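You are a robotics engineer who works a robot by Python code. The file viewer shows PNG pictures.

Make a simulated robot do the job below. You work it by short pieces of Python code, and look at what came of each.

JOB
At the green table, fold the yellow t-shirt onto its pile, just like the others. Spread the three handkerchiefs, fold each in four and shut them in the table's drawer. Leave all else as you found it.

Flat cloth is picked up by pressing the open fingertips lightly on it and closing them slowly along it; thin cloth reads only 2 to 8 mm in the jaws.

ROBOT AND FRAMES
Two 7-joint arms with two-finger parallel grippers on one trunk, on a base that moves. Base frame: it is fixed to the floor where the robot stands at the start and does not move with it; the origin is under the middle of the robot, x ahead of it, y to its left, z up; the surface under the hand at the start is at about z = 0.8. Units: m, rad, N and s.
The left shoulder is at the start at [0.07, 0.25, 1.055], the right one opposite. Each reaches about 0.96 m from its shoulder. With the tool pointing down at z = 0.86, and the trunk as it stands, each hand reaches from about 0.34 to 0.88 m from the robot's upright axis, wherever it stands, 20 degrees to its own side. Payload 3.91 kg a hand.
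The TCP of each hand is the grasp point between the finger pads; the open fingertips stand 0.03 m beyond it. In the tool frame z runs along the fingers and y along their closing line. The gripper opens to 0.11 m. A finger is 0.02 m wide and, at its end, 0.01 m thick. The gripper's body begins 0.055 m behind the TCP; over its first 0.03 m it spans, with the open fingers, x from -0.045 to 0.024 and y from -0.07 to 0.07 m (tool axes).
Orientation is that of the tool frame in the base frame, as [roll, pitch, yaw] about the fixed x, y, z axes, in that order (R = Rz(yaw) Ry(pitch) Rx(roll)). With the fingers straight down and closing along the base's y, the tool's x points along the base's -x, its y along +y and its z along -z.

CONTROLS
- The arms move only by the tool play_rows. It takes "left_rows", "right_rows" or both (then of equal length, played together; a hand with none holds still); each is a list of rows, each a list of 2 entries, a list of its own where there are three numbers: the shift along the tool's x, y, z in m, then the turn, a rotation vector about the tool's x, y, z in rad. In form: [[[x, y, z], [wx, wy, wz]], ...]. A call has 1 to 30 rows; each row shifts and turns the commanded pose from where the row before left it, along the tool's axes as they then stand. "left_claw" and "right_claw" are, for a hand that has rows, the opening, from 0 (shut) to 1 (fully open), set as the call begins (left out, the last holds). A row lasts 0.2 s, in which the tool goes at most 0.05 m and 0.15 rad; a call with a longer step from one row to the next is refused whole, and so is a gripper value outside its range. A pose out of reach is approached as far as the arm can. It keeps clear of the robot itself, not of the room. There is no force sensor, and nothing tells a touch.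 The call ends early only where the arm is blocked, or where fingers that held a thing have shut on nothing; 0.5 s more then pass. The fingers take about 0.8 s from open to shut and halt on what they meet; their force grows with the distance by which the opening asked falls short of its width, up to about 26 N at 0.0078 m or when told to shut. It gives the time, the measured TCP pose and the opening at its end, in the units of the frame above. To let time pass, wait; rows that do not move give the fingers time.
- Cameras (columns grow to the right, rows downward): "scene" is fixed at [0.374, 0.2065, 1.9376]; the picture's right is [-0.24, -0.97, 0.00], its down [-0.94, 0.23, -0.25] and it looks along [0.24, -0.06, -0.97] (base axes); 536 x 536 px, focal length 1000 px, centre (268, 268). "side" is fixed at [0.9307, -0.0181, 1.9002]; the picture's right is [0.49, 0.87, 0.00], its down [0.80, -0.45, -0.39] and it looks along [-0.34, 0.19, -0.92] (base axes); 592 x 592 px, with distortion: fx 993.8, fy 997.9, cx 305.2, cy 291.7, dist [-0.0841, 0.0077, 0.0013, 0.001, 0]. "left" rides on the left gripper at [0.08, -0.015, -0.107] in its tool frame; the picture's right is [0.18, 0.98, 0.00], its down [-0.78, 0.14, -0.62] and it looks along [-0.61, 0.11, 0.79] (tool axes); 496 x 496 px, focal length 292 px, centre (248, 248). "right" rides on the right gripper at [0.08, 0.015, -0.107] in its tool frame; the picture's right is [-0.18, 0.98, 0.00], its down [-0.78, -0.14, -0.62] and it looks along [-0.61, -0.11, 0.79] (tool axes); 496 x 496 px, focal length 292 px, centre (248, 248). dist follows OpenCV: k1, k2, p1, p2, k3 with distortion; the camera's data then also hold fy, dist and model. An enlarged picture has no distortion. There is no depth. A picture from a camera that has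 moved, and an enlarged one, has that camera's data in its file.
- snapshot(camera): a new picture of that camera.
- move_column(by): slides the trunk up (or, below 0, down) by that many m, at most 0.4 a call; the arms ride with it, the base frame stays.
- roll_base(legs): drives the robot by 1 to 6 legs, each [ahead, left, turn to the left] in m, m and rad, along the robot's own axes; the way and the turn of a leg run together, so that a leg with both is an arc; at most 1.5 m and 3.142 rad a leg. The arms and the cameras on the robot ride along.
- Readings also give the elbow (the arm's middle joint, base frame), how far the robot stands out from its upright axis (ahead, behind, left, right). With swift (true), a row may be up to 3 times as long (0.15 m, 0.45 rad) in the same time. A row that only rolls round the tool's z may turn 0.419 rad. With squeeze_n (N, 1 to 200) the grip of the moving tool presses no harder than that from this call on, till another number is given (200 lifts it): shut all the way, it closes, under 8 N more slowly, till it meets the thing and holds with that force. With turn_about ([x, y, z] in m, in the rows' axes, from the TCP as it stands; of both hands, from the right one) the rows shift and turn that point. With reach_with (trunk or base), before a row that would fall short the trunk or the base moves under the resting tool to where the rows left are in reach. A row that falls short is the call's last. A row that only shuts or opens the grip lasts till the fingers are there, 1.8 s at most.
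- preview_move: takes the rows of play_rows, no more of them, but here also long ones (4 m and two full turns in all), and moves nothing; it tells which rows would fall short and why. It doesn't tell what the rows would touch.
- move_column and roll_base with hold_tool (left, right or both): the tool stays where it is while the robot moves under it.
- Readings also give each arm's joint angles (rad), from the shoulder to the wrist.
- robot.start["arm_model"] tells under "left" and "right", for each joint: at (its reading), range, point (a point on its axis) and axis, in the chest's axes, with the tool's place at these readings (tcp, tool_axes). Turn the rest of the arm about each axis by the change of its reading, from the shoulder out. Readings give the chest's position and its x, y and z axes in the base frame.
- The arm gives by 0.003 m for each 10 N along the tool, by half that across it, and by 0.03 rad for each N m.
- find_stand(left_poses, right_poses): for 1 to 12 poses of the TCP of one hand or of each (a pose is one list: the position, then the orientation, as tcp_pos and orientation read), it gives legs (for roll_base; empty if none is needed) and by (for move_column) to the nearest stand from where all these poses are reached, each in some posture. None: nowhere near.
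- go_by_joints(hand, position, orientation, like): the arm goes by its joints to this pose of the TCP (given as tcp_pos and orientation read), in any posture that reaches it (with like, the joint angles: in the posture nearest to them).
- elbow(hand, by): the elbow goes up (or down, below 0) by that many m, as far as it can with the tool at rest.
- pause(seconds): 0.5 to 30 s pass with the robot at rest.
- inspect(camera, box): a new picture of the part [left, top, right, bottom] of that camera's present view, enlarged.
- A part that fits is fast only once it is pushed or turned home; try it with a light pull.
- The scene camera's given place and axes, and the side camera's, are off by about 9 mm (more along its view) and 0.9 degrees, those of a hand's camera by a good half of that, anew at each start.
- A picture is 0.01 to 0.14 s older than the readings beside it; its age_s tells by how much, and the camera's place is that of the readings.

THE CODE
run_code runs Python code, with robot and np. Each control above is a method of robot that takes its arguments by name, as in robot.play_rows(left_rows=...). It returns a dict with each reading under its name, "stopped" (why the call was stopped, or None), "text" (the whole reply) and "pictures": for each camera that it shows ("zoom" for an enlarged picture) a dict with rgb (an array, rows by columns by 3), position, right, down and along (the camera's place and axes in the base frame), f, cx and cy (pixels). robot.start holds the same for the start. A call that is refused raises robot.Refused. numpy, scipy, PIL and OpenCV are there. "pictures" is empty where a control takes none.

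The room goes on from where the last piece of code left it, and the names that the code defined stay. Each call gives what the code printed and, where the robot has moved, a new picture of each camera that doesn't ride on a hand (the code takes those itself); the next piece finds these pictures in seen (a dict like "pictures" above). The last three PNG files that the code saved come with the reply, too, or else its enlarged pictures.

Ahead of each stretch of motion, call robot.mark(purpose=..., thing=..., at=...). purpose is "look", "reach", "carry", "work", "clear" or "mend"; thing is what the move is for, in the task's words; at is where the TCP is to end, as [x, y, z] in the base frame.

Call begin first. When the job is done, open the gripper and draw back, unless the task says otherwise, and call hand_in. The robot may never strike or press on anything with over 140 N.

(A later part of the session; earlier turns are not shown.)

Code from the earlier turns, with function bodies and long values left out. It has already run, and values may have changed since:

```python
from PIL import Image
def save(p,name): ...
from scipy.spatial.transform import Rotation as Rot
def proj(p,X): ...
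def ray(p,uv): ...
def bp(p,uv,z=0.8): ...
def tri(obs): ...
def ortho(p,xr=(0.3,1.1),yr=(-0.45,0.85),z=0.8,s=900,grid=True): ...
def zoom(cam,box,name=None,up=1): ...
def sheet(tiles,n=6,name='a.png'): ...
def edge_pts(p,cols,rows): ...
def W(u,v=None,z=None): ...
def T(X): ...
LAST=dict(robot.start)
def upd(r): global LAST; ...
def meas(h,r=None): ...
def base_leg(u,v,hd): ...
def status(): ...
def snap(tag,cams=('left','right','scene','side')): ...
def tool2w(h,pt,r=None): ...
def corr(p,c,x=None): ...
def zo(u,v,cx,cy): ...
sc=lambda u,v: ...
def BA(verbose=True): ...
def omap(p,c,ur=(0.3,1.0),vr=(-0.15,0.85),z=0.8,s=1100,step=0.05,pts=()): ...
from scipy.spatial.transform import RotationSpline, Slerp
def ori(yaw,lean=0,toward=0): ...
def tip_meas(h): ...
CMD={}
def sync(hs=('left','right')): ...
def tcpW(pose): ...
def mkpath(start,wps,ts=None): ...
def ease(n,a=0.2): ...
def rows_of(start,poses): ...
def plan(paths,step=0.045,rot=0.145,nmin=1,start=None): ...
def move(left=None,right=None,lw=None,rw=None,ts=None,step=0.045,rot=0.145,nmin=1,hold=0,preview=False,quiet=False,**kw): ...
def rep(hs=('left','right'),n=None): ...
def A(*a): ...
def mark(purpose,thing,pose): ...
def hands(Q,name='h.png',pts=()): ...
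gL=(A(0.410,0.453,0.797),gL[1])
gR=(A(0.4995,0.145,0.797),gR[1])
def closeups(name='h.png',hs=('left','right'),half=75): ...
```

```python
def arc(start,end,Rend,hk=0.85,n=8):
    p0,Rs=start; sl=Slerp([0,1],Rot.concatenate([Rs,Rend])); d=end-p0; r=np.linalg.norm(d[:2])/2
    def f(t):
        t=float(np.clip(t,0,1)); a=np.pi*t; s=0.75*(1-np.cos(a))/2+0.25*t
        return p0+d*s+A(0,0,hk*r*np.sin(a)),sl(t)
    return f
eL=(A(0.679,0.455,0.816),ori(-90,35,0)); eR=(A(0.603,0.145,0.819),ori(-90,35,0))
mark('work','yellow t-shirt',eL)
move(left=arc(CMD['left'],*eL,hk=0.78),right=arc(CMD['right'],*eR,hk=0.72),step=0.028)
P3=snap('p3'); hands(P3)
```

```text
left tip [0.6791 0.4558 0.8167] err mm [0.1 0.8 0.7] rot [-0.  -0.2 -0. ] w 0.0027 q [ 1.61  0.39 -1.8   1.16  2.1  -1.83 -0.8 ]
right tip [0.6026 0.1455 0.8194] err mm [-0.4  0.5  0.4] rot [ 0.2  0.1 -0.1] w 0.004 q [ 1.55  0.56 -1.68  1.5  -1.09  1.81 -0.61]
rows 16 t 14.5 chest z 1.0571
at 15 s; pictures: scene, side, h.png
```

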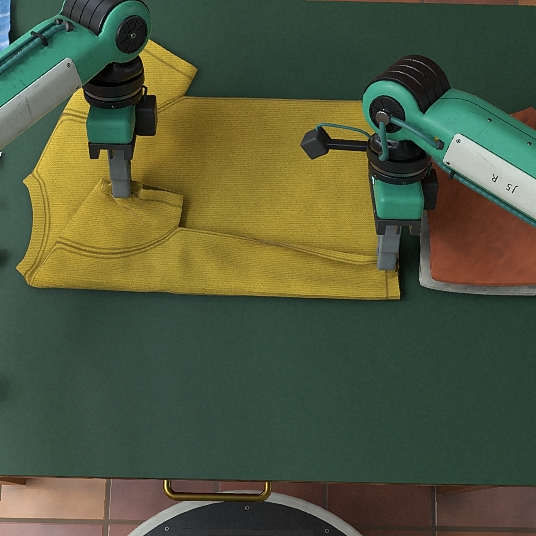

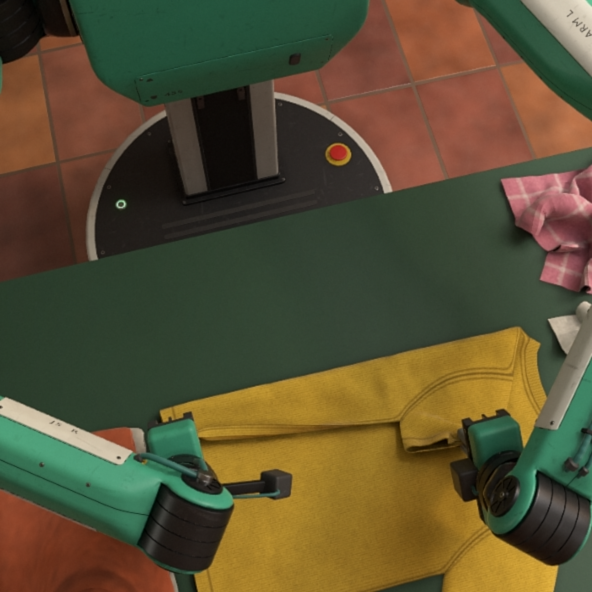

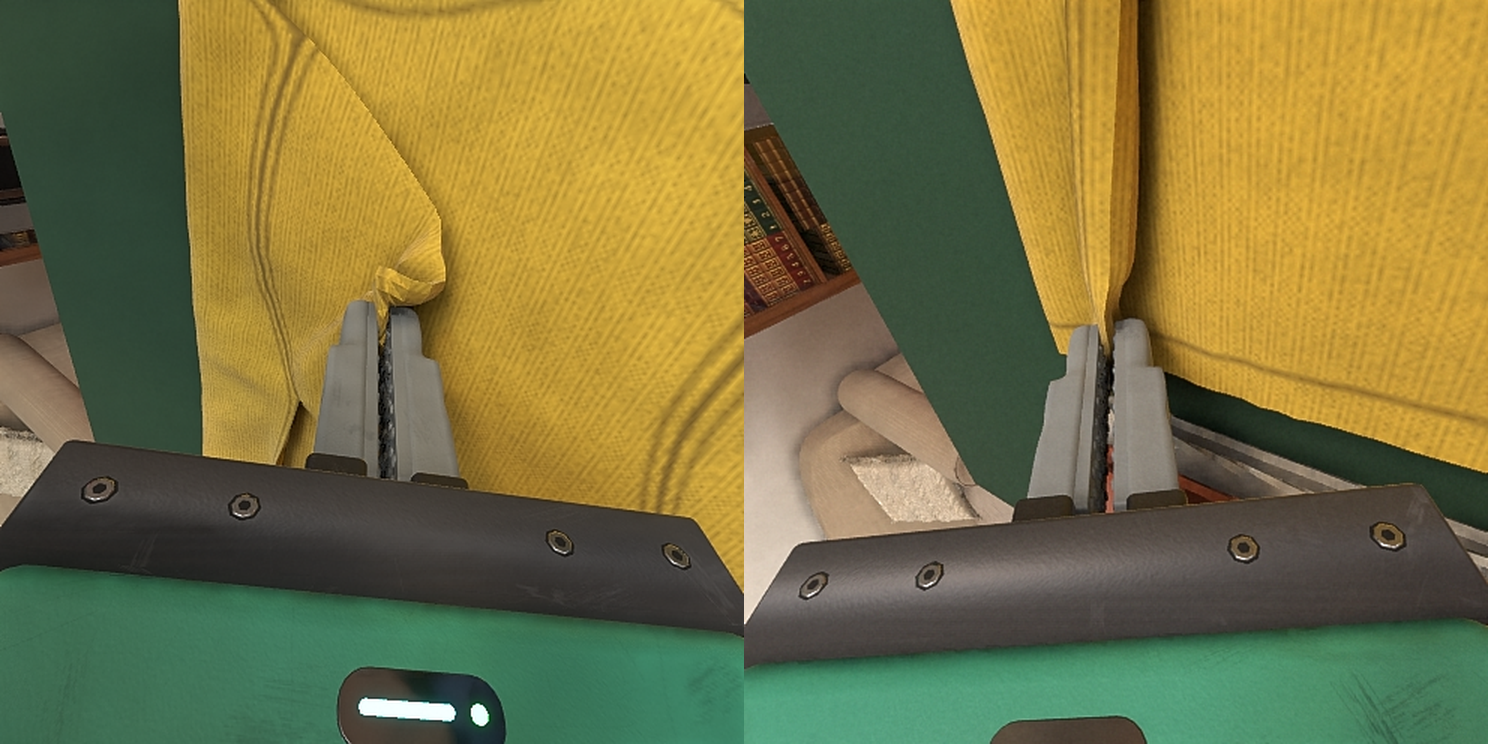

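```python
omap(P3['scene'],'scene',(0.45,1.0),(-0.05,0.65),0.803,1500).save('a.png')
omap(P3['side'],'side',(0.45,1.0),(-0.05,0.65),0.803,1500).save('b.png')
closeups();
```

```text
at 15 s; pictures: a.png, b.png, h.png
```

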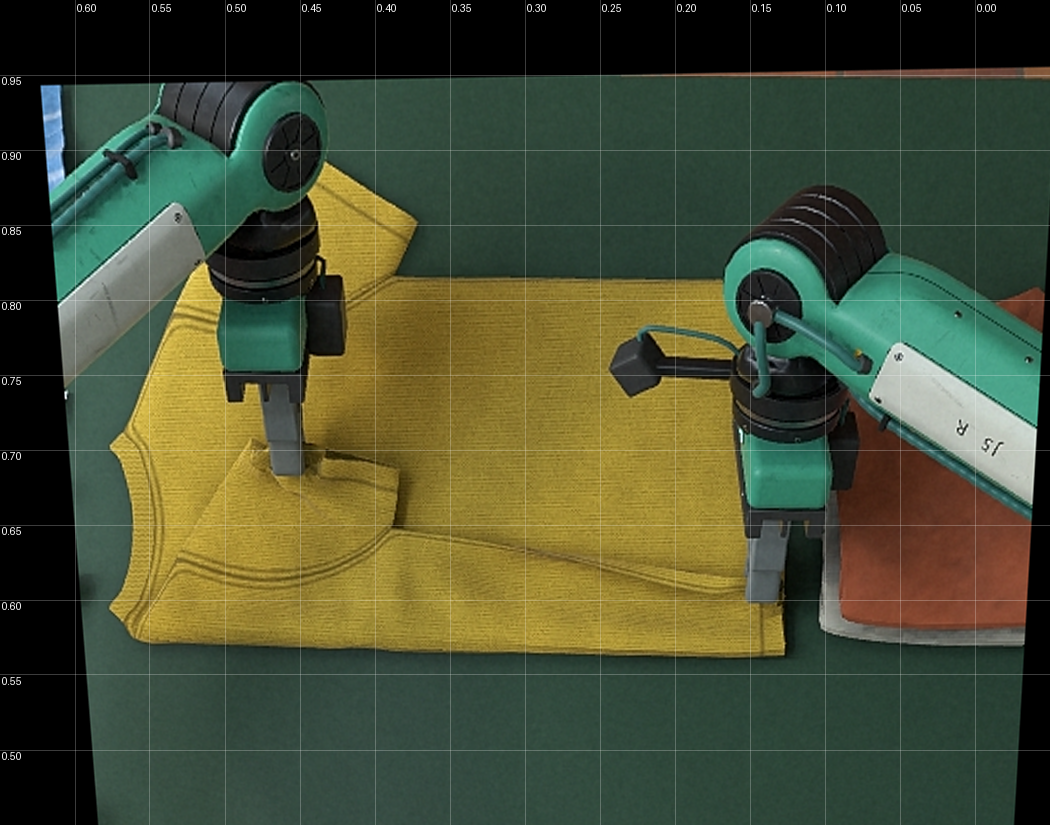

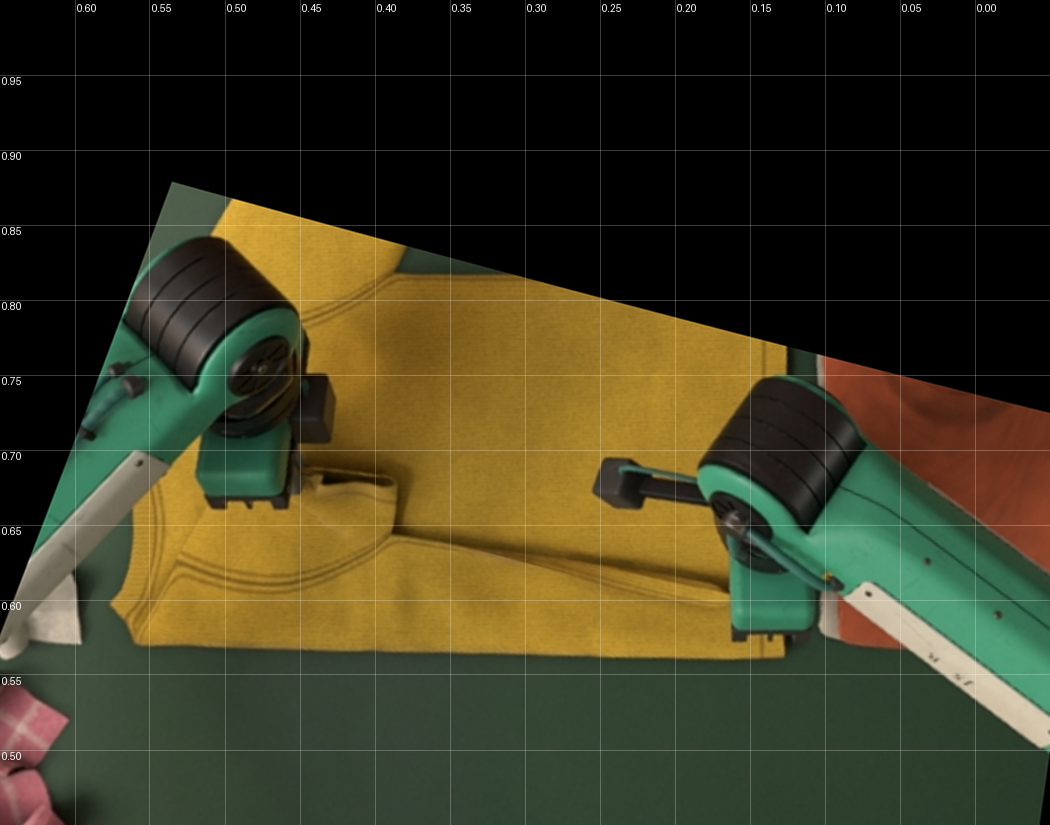

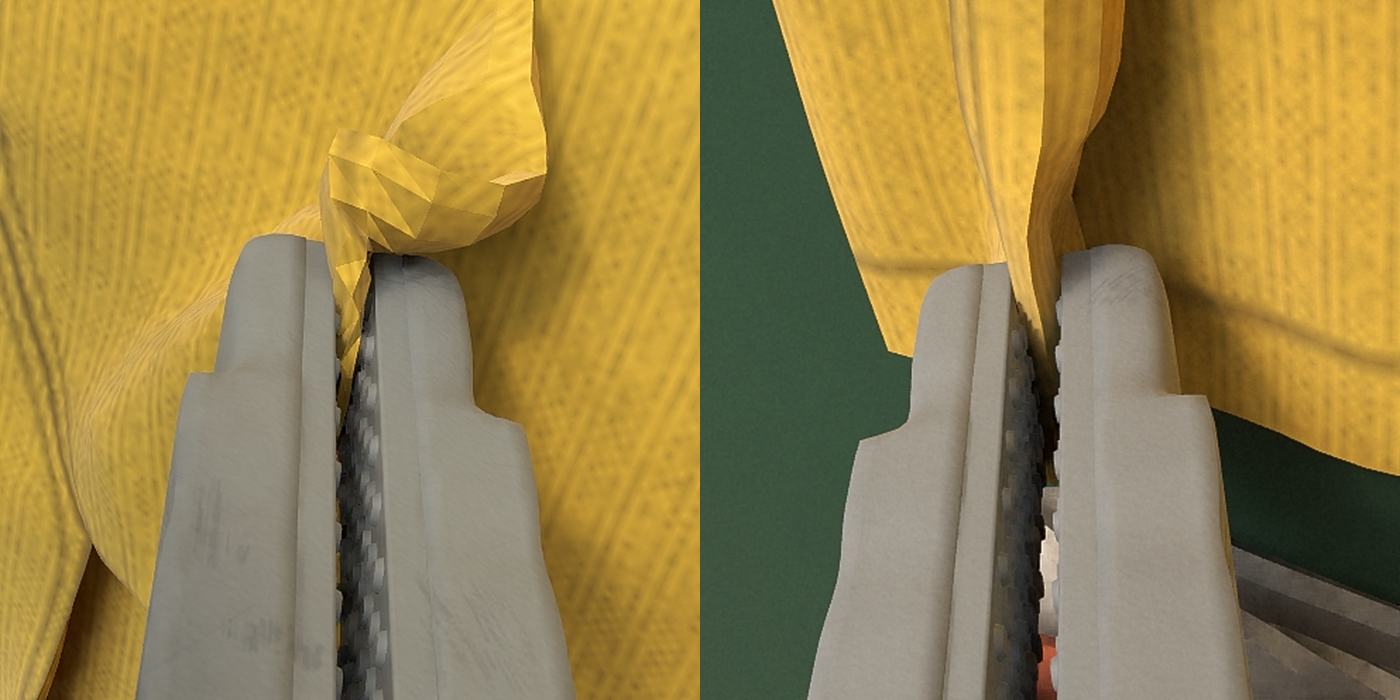

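```python
eL=(A(0.660,0.455,0.814),ori(-90,38,0)); eR=(A(0.594,0.146,0.817),ori(-90,36,0))
mark('work','yellow t-shirt',eL)
move(left=[eL],right=[eR],step=0.008)
mark('clear','yellow t-shirt',(A(0.71,0.455,0.86),eL[1]))
move(left=[(eL[0]+A(0.002,0,0.004),None)],right=[(eR[0]+A(0.002,0,0.004),None)],lw=0.022,rw=0.022,nmin=2,hold=1)
closeups('a.png');
move(left=[(eL[0]+A(0.025,0,0.014),ori(-90,33,0)),(eL[0]+A(0.06,0,0.05),ori(-90,20,0))],right=[(eR[0]+A(0.025,0,0.014),ori(-90,32,0)),(eR[0]+A(0.06,0.002,0.05),ori(-90,20,0))],step=0.025)
P4=snap('p4'); hands(P4)
omap(P4['scene'],'scene',(0.45,1.0),(-0.05,0.65),0.803,1500).save('b.png')
```

```text
left tip [0.6607 0.4561 0.8145] err mm [0.7 1.1 0.5] rot [ 0.1 -0.1  0.1] w 0.0027 q [ 1.59  0.41 -1.79  1.2   2.13 -1.85 -0.77]
right tip [0.5934 0.1472 0.8173] err mm [-0.6  1.2  0.3] rot [ 0.1  0.1 -0.1] w 0.004 q [ 1.54  0.56 -1.68  1.52 -1.08  1.81 -0.59]
rows 3 t 15.6 chest z 1.0571
left tip [0.6623 0.4551 0.8186] err mm [0.3 0.1 0.6] rot [ 0.1 -0.1  0.1] w 0.0216 q [ 1.59  0.4  -1.78  1.19  2.13 -1.86 -0.77]
right tip [0.5957 0.1471 0.8215] err mm [-0.3  1.1  0.5] rot [ 0.2  0.1 -0.1] w 0.0221 q [ 1.55  0.56 -1.68  1.51 -1.07  1.82 -0.59]
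rows 3 t 16.5 chest z 1.0571
left tip [0.7201 0.4561 0.8649] err mm [0.1 1.1 0.9] rot [ 0.2  0.  -0. ] w 0.0216 q [ 1.72  0.41 -1.78  1.21  1.99 -1.73 -0.78]
right tip [0.6539 0.1485 0.8672] err mm [-0.1  0.5  0.2] rot [ 0.1 -0.  -0. ] w 0.0221 q [ 1.65  0.56 -1.64  1.5  -1.22  1.75 -0.61]
rows 4 t 17.9 chest z 1.0549
at 18 s; pictures: scene, side, a.png, h.png, b.png
```

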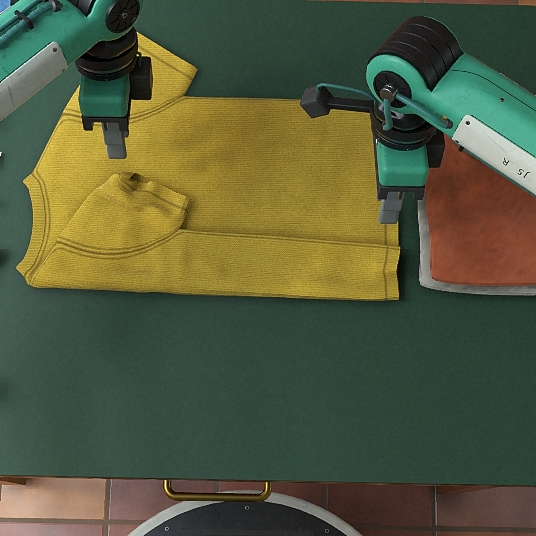

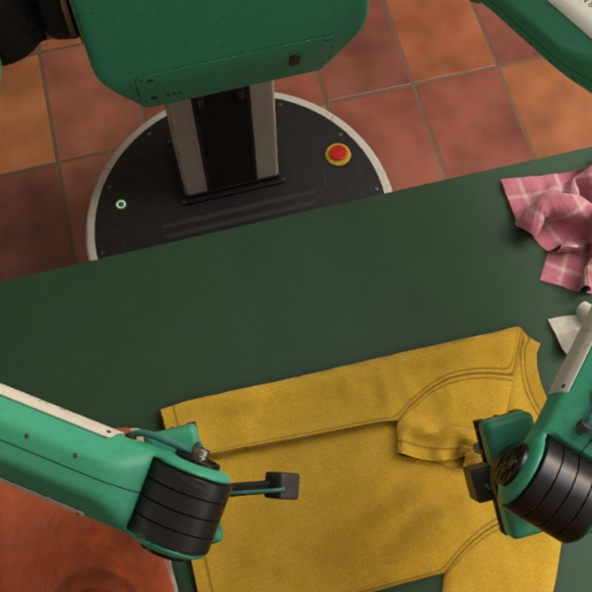

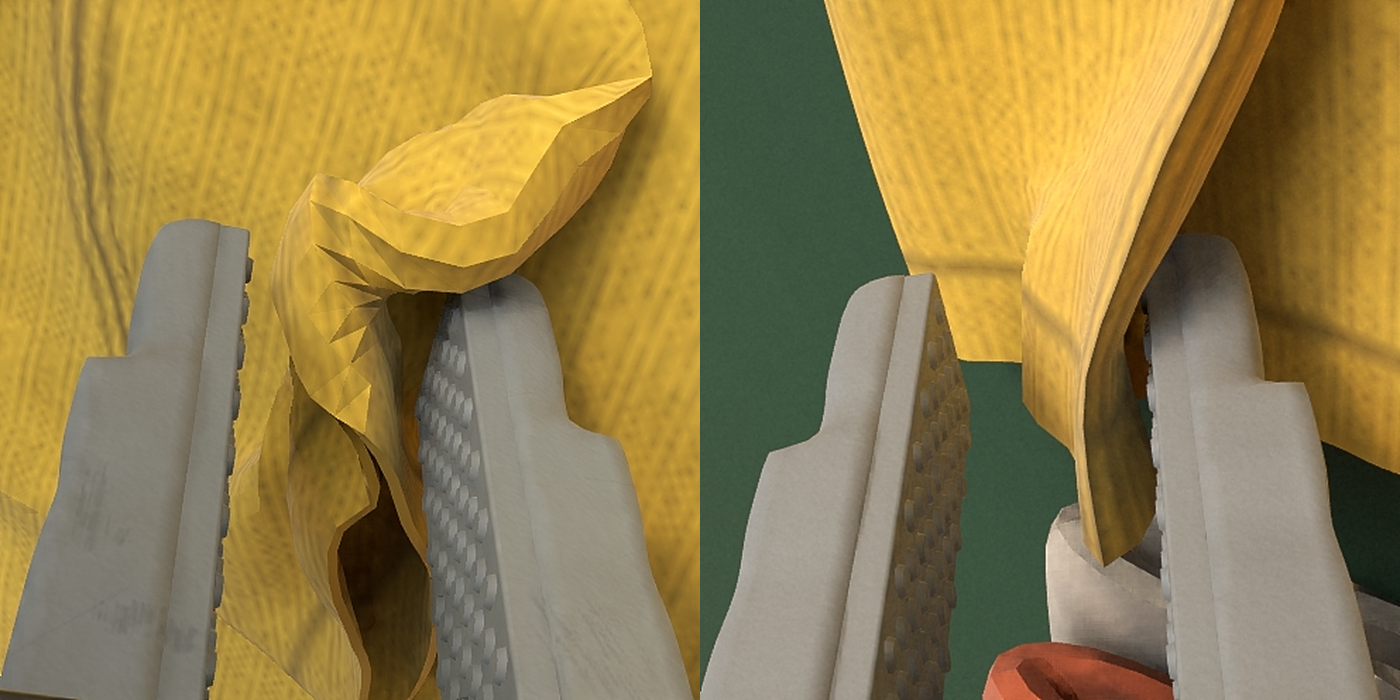

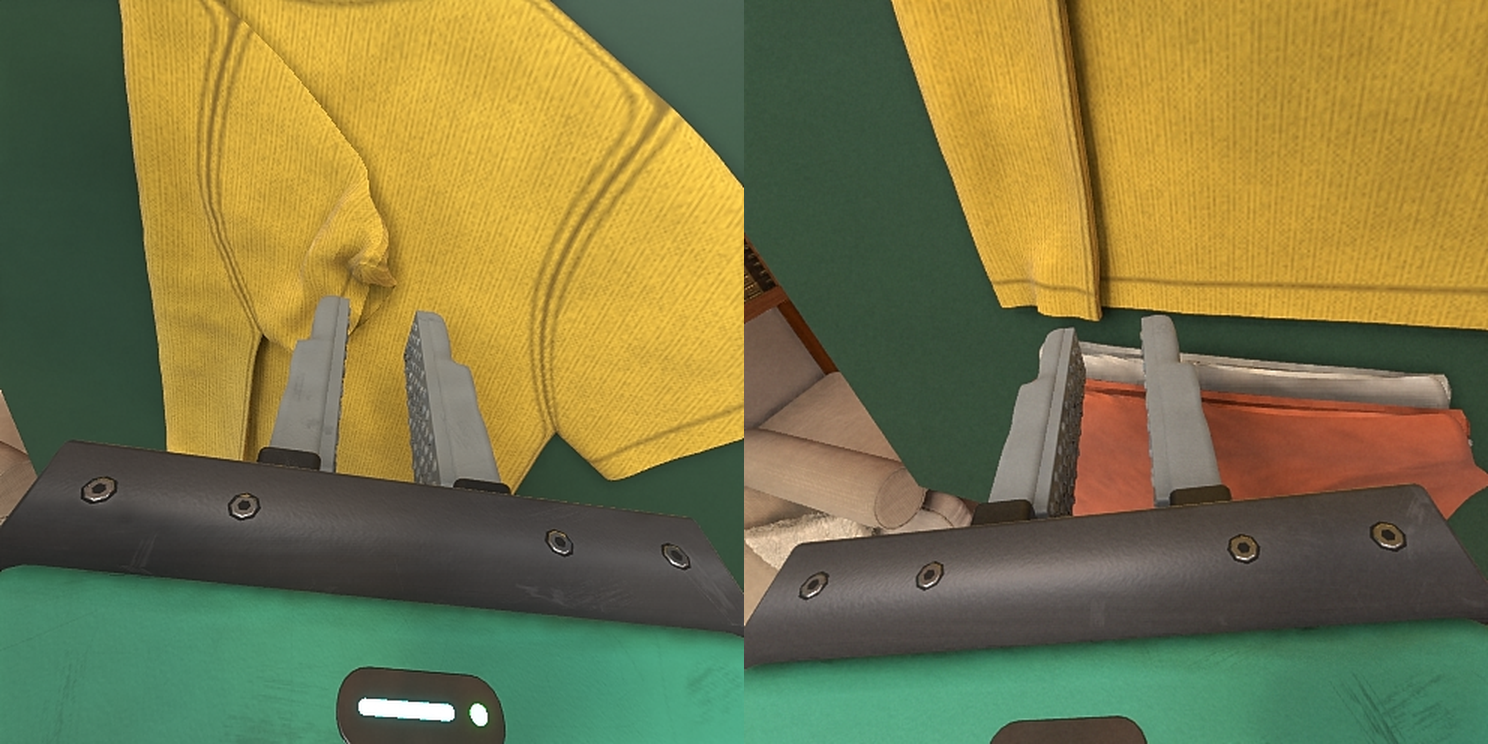

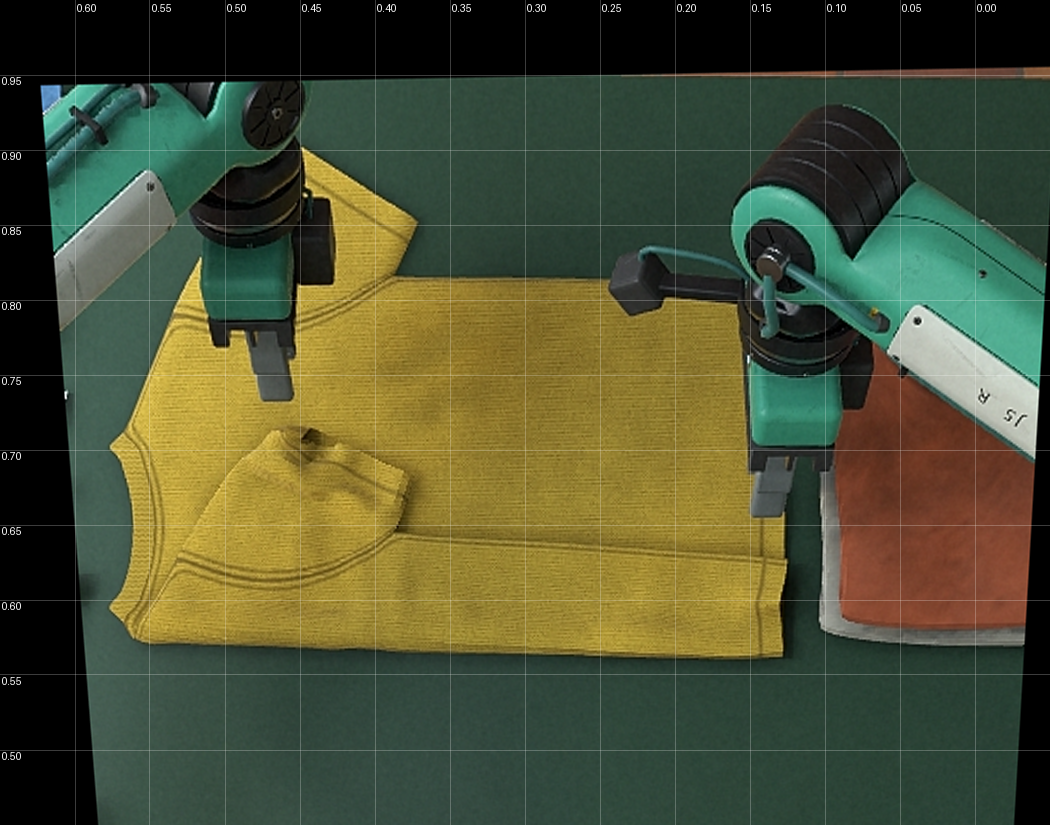

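```python
def az(a): return A(np.cos(np.radians(a)),np.sin(np.radians(a)),0)
gL=(A(0.881,0.442,0.83),ori(-123,0,0)); gR=(A(0.800,0.143,0.83),ori(-90,2,0))
r=move(left=[gL,(A(0.881,0.442,0.797),None),(A(0.74,0.45,0.90),ori(-90,15,180)),(A(0.62,0.45,0.815),ori(-57,35,213))],
     right=[gR,(A(0.800,0.143,0.80),None),(A(0.74,0.143,0.84),ori(-90,15,180)),(A(0.705,0.143,0.817),ori(-90,35,180))],ts=[0,.3,.4,.7,1],preview=True)
if 'every row' in r['text']:
    mark('reach','yellow t-shirt',gL)
    move(left=[(A(0.82,0.448,0.865),ori(-110,7,0)),gL],right=[(A(0.745,0.145,0.865),ori(-90,9,0)),gR],lw=0.04,rw=0.04,ts=[0,.6,1])
    P5=snap('p5'); hands(P5)
    sheet([omap(P5['left'],'left',(0.8,0.95),(0.35,0.5),0.80,4500,0.01),omap(P5['right'],'right',(0.72,0.87),(0.07,0.22),0.803,4500,0.01)],2,'a.png')
```

```text
21 rows: every row is in reach
left tip [0.8811 0.4426 0.8302] err mm [0.1 0.6 0.2] rot [ 0.1  0.3 -0. ] w 0.0397 q [ 1.63  0.15 -1.75  0.64  1.74 -1.51 -1.66]
right tip [0.7997 0.1443 0.8303] err mm [-0.3  1.3  0.3] rot [0.1 0.3 0.1] w 0.0399 q [ 1.63  0.42 -1.68  1.15 -1.47  1.54 -0.84]
rows 6 t 19.7 chest z 1.0537
at 20 s; pictures: scene, side, h.png, a.png
```

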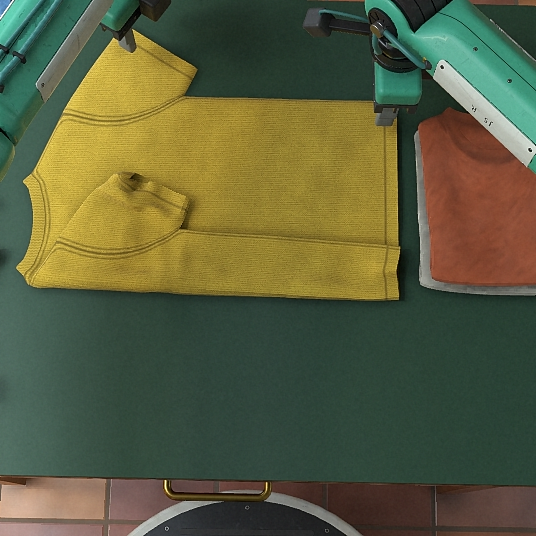

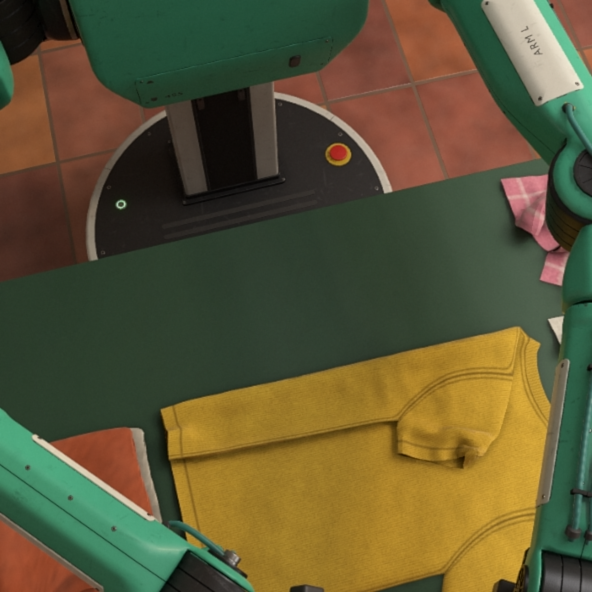

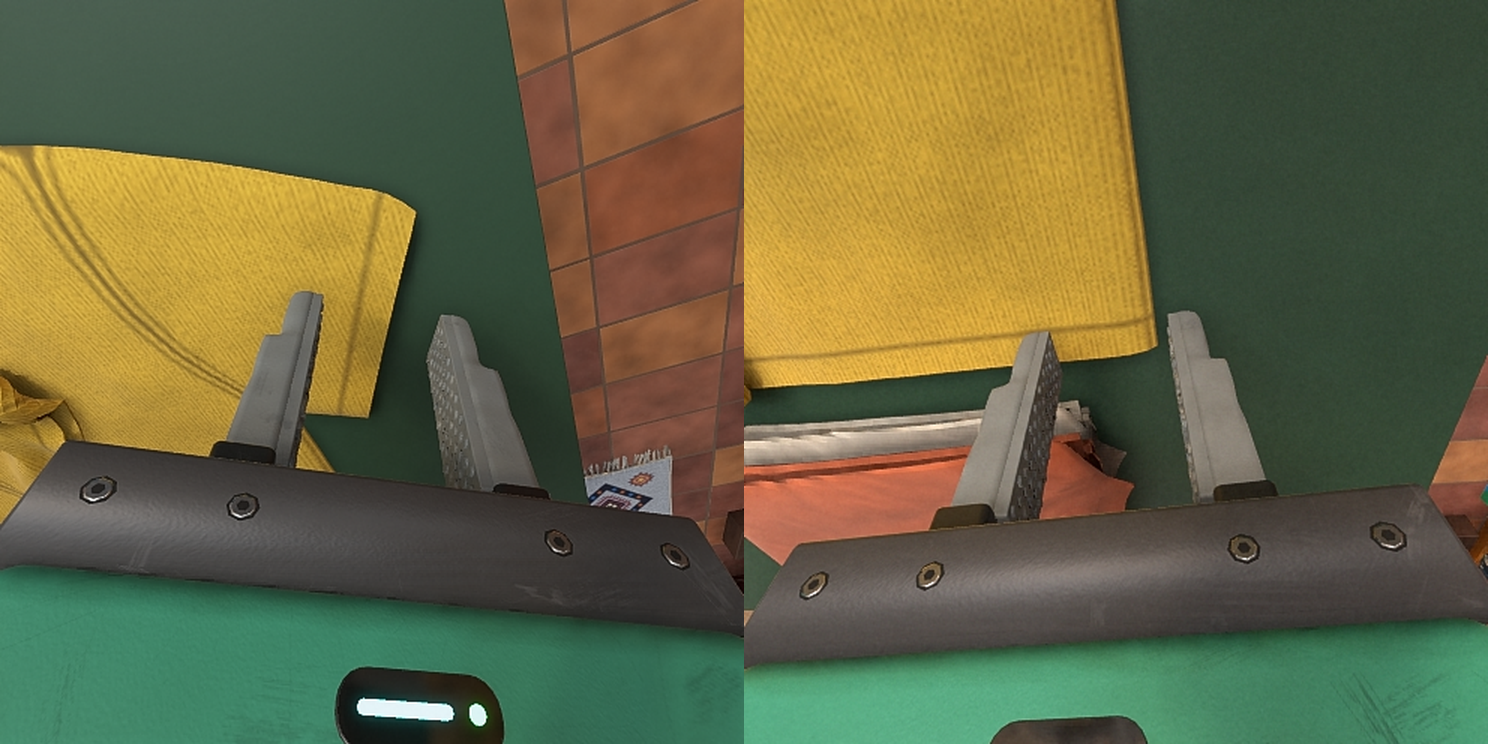

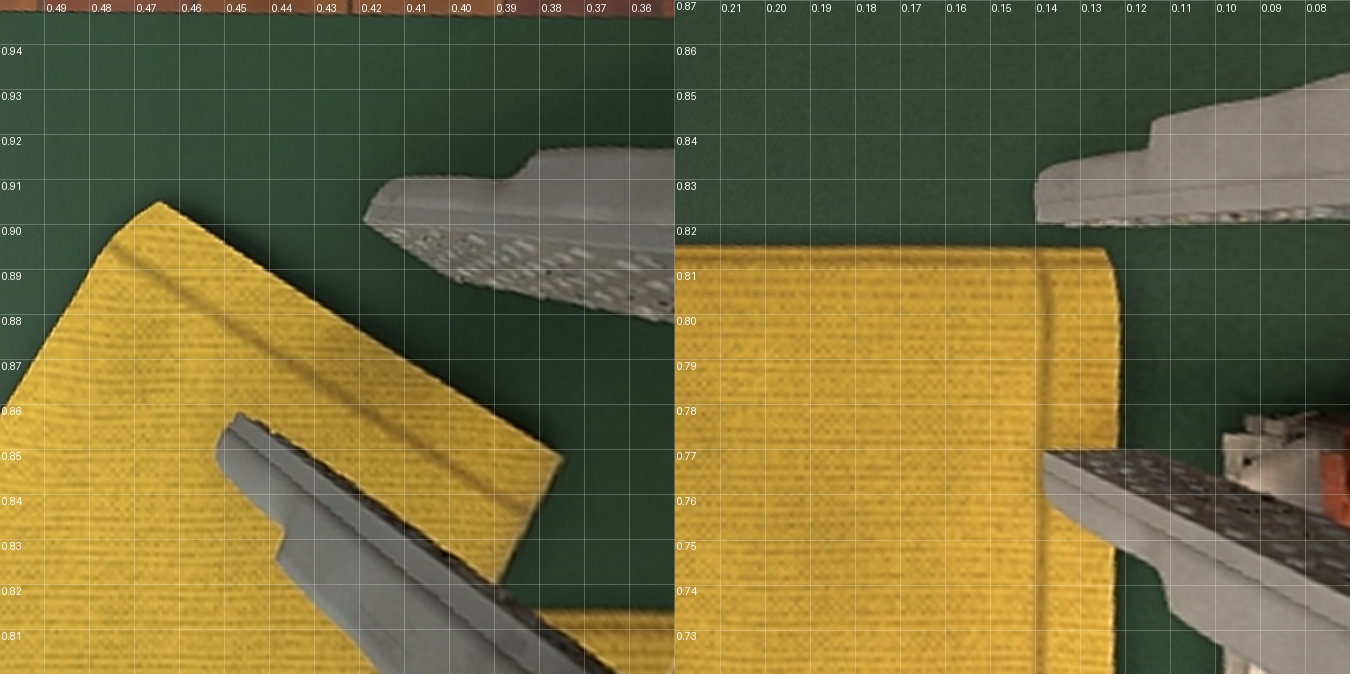

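```python
def touch(tg,press=0.0017,maxit=3):
    """tg: {hand:(pos,R)} pos z = a little under expected contact"""
    kw={h:[(tg[h][0]+A(0,0,min(0.012,(CMD[h][0][2]-tg[h][0][2])/2)),tg[h][1]),tg[h]] for h in tg}
    move(**kw,ts=[0,0.5,1],nmin=4,step=0.02,quiet=True)
    for it in range(maxit):
        e={h:tip_meas(h)[0][2]-CMD[h][0][2] for h in tg}
        print('touch',{h:(round(tip_meas(h)[0][2],4),round(e[h]*1000,1)) for h in tg})
        low={h:[(CMD[h][0]-A(0,0,0.003),None)] for h in tg if e[h]<0.0012}
        if not low or it==maxit-1: break
        move(**low,quiet=True)
    return {h:tip_meas(h)[0][2]-press for h in tg}
def pinch(zs,dirs,w0,w1=0.024,s1=0.008,s2=0.009,sq=20):
    """dirs: unit vector from the outer finger toward the finger on the cloth"""
    kw={}
    for h in zs:
        p=CMD[h][0]+dirs[h]*s1; p[2]=zs[h]; kw[h]=[(p,None)]; kw[h[0]+'w']=w1
    move(**kw,hold=1,squeeze_n=7,quiet=True)
    print('half',{h:LAST[h+'_grip_width'] for h in zs})
    kw={}
    for h in zs:
        p=CMD[h][0]+dirs[h]*s2+A(0,0,0.0005); kw[h]=[(p,None)]; kw[h[0]+'w']=0.0
    move(**kw,hold=3,squeeze_n=sq)
gL=(A(0.877,0.444,0.796),ori(-123,0,0)); gR=(A(0.802,0.141,0.800),ori(-90,2,0))
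mark('reach','yellow t-shirt',gL)
zs=touch({'left':gL,'right':gR})
pinch(zs,{'left':-az(-33),'right':-az(0)},0.04)
closeups(); P6=snap('p6',('scene','side'))
omap(P6['scene'],'scene',(0.45,1.0),(-0.05,0.65),0.803,1500).save('b.png')
```

```text
touch {'left': (np.float64(0.7964), np.float64(0.4)), 'right': (np.float64(0.8038), np.float64(3.8))}
touch {'left': (np.float64(0.7953), np.float64(2.3)), 'right': (np.float64(0.8038), np.float64(3.8))}
half {'left': 0.0275, 'right': 0.0286}
left tip [0.8629 0.4536 0.796 ] err mm [0.1 0.4 1.9] rot [-0.1  0.2 -0. ] w 0.0036 q [ 1.59  0.24 -1.77  0.8   1.72 -1.44 -1.59]
right tip [0.7853 0.1426 0.8043] err mm [0.3 1.6 1.7] rot [ 0.  -0.   0.3] w 0.004 q [ 1.59  0.45 -1.69  1.23 -1.5   1.49 -0.81]
rows 4 t 23.6 chest z 1.0586
at 24 s; pictures: scene, side, h.png, b.png
```

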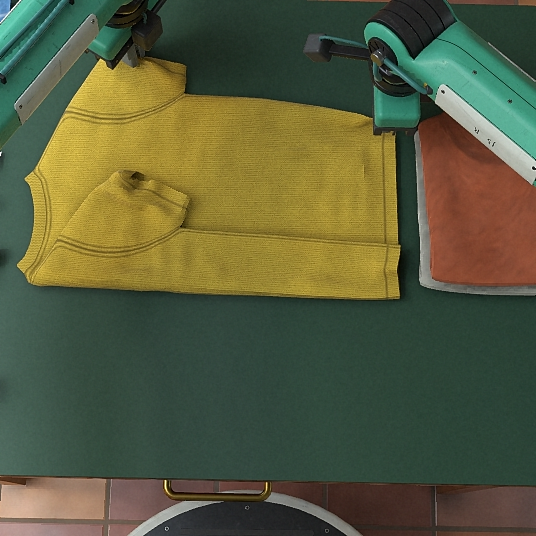

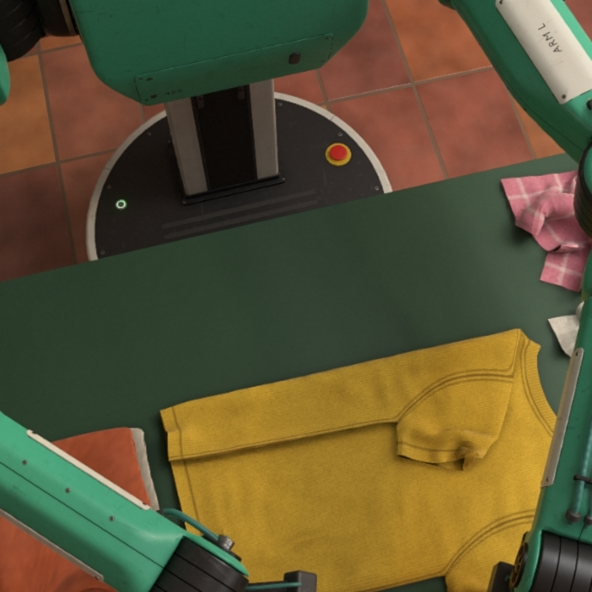

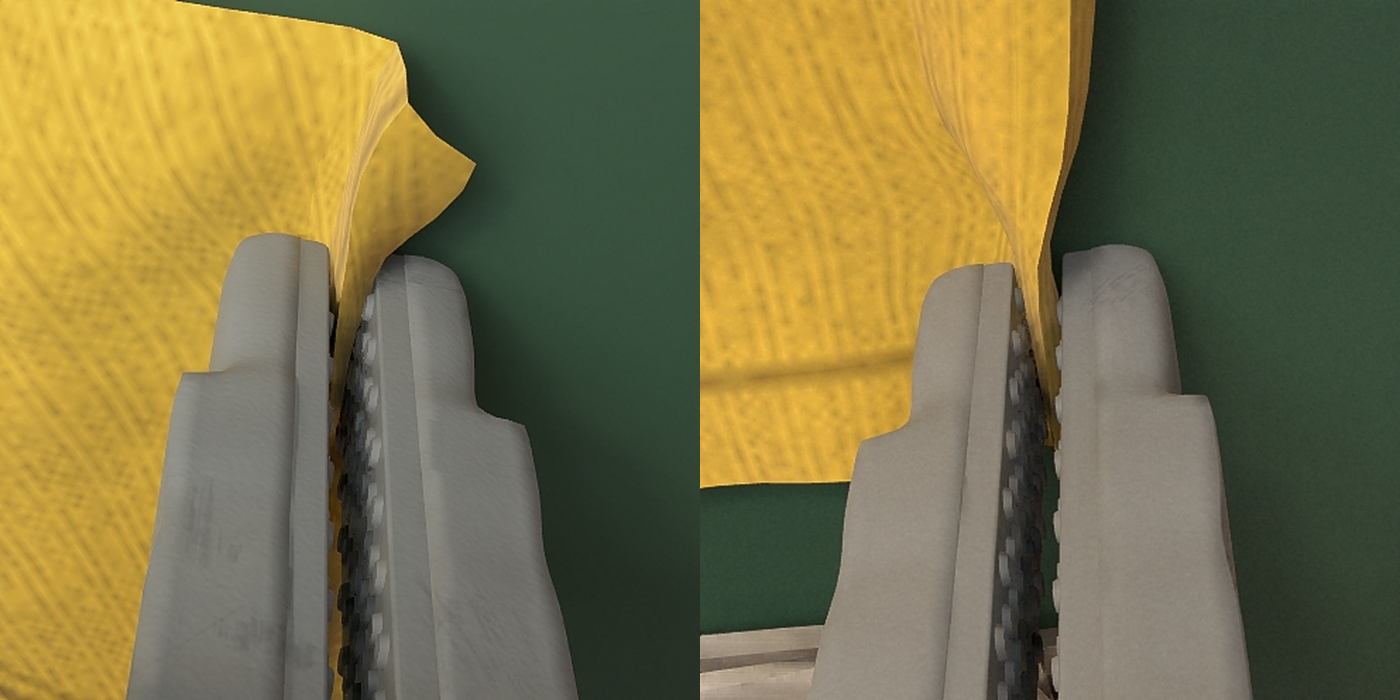

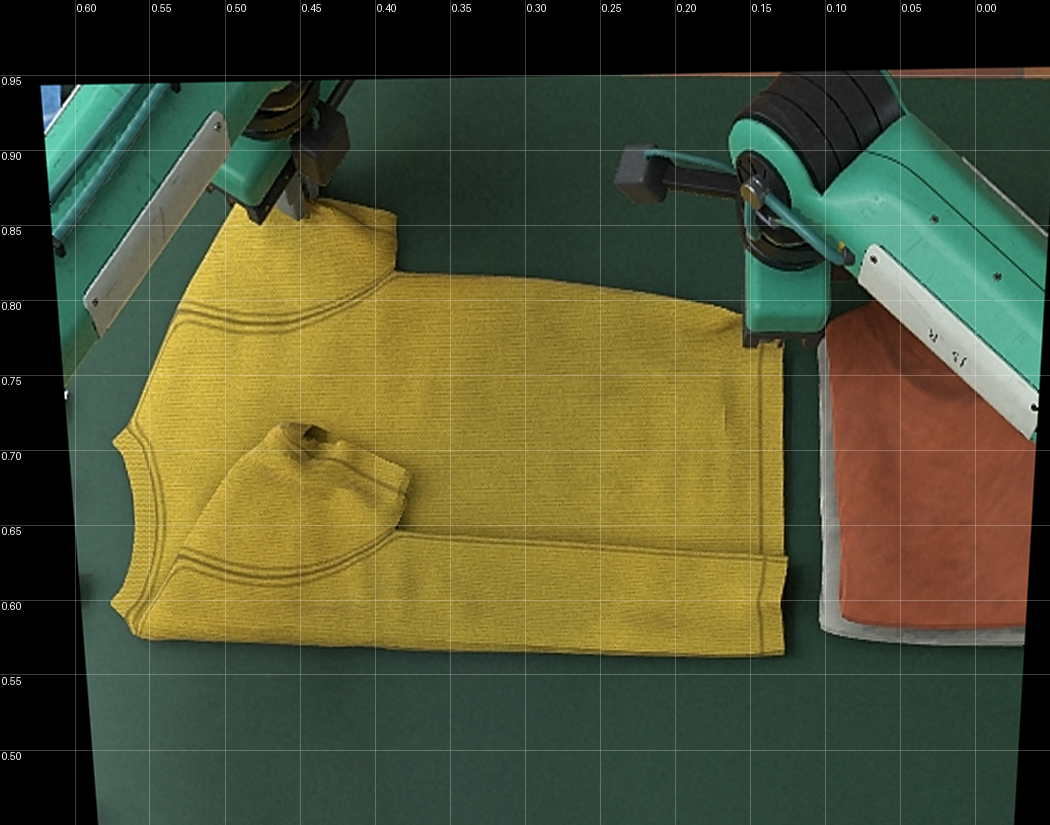

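```python
eL=(A(0.636,0.453,0.820),ori(-60,35,205)); eR=(A(0.708,0.141,0.820),ori(-90,35,180))
mark('work','yellow t-shirt',eL)
move(left=arc(CMD['left'],*eL,hk=0.75),right=arc(CMD['right'],*eR,hk=0.72),step=0.028)
P7=snap('p7'); hands(P7)
sheet([omap(P7[c],c,(0.5,0.85),(0.05,0.65),0.803,1700,0.02) for c in('scene','side')],1,'a.png')
```

```text
left tip [0.6363 0.4535 0.8208] err mm [0.3 0.5 0.8] rot [ 0.2  0.2 -0.1] w 0.0034 q [ 1.82  0.54 -1.99  2.12  1.04 -1.5   0.61]
right tip [0.7079 0.1421 0.8199] err mm [-0.1  1.1 -0.1] rot [0.1 0.1 0.1] w 0.0038 q [ 1.64  0.74 -1.8   2.01 -2.22  1.24 -0.15]
rows 15 t 27.0 chest z 1.0534
at 28 s; pictures: scene, side, h.png, a.png
```

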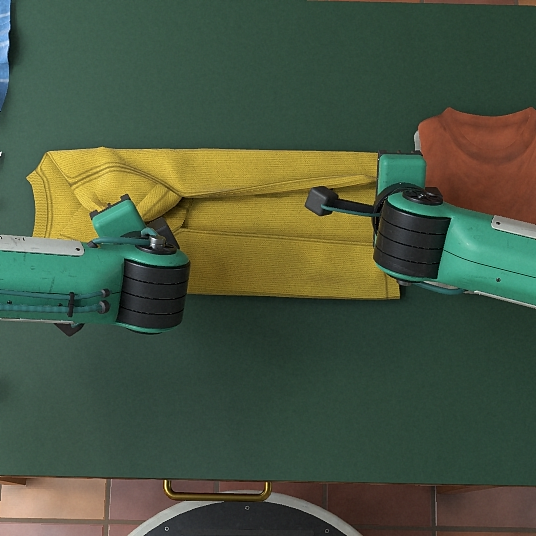

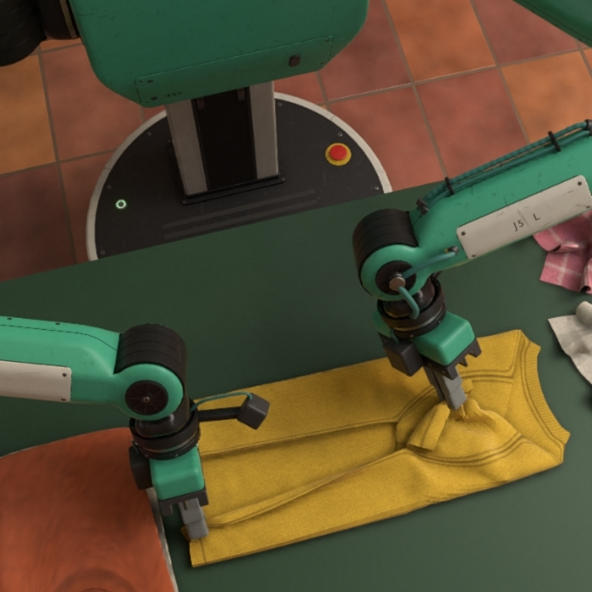

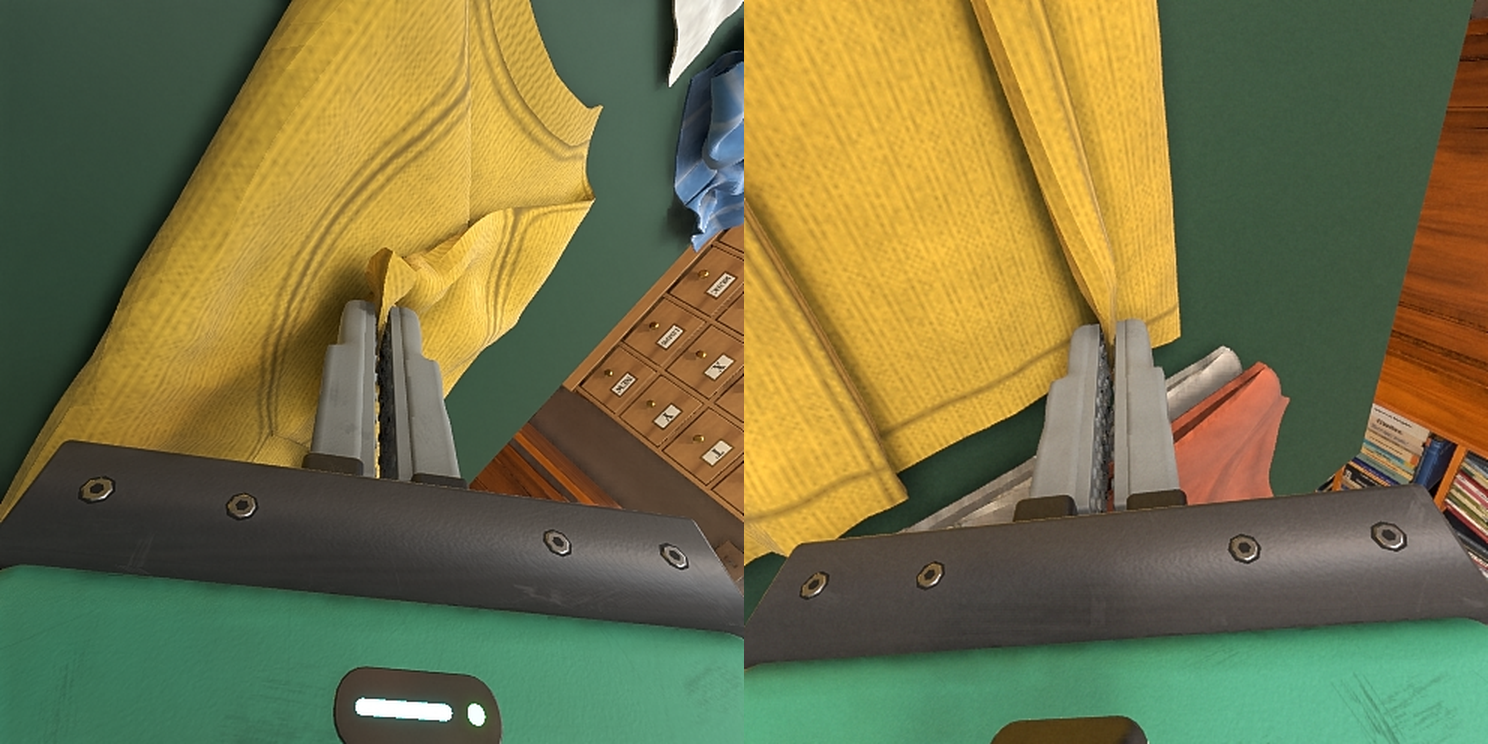

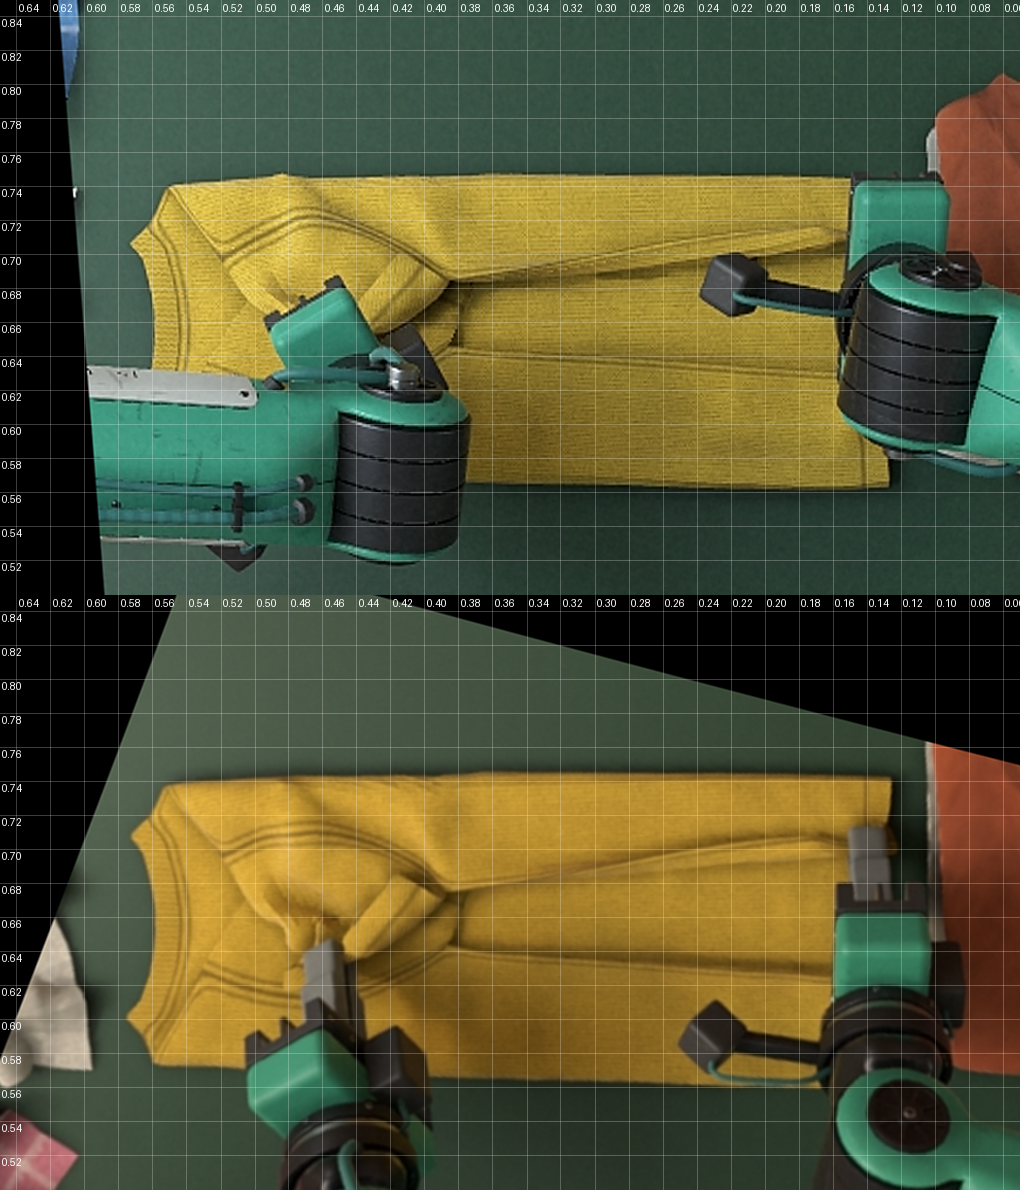

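```python
eL=(A(0.626,0.451,0.819),ori(-62,40,200)); eR=(A(0.707,0.141,0.818),ori(-90,37,180))
mark('work','yellow t-shirt',eL)
move(left=[eL],right=[eR],step=0.008,quiet=True)
mark('clear','yellow t-shirt',(A(0.57,0.44,0.87),eL[1]))
move(left=[(eL[0]+A(-0.003,0,0.004),None)],right=[(eR[0]+A(-0.002,0,0.004),None)],lw=0.02,rw=0.022,nmin=2,hold=1,quiet=True)
move(left=[(eL[0]+A(-0.028,-0.006,0.010),ori(-62,36,200)),(eL[0]+A(-0.065,0.0,0.05),ori(-55,20,200))],right=[(eR[0]+A(-0.025,0,0.014),ori(-90,32,180)),(eR[0]+A(-0.06,0.01,0.055),ori(-85,20,180))],step=0.025)
P8=snap('p8'); hands(P8)
sheet([omap(P8[c],c,(0.5,0.85),(0.05,0.65),0.803,1700,0.02) for c in('scene','side')],1,'a.png')
```

```text
left tip [0.5609 0.4519 0.8705] err mm [-0.1  0.9  1.5] rot [-0.2  0.2 -0.1] w 0.0204 q [ 1.88  0.67 -1.83  2.25  1.39 -1.49  0.63]
right tip [0.646  0.1529 0.8742] err mm [-1.   1.9  1.2] rot [-0.1 -0.2  0.2] w 0.0218 q [ 1.76  0.74 -1.72  2.05 -1.8   1.4  -0.32]
rows 4 t 31.6 chest z 1.0551
at 32 s; pictures: scene, side, h.png, a.png
```

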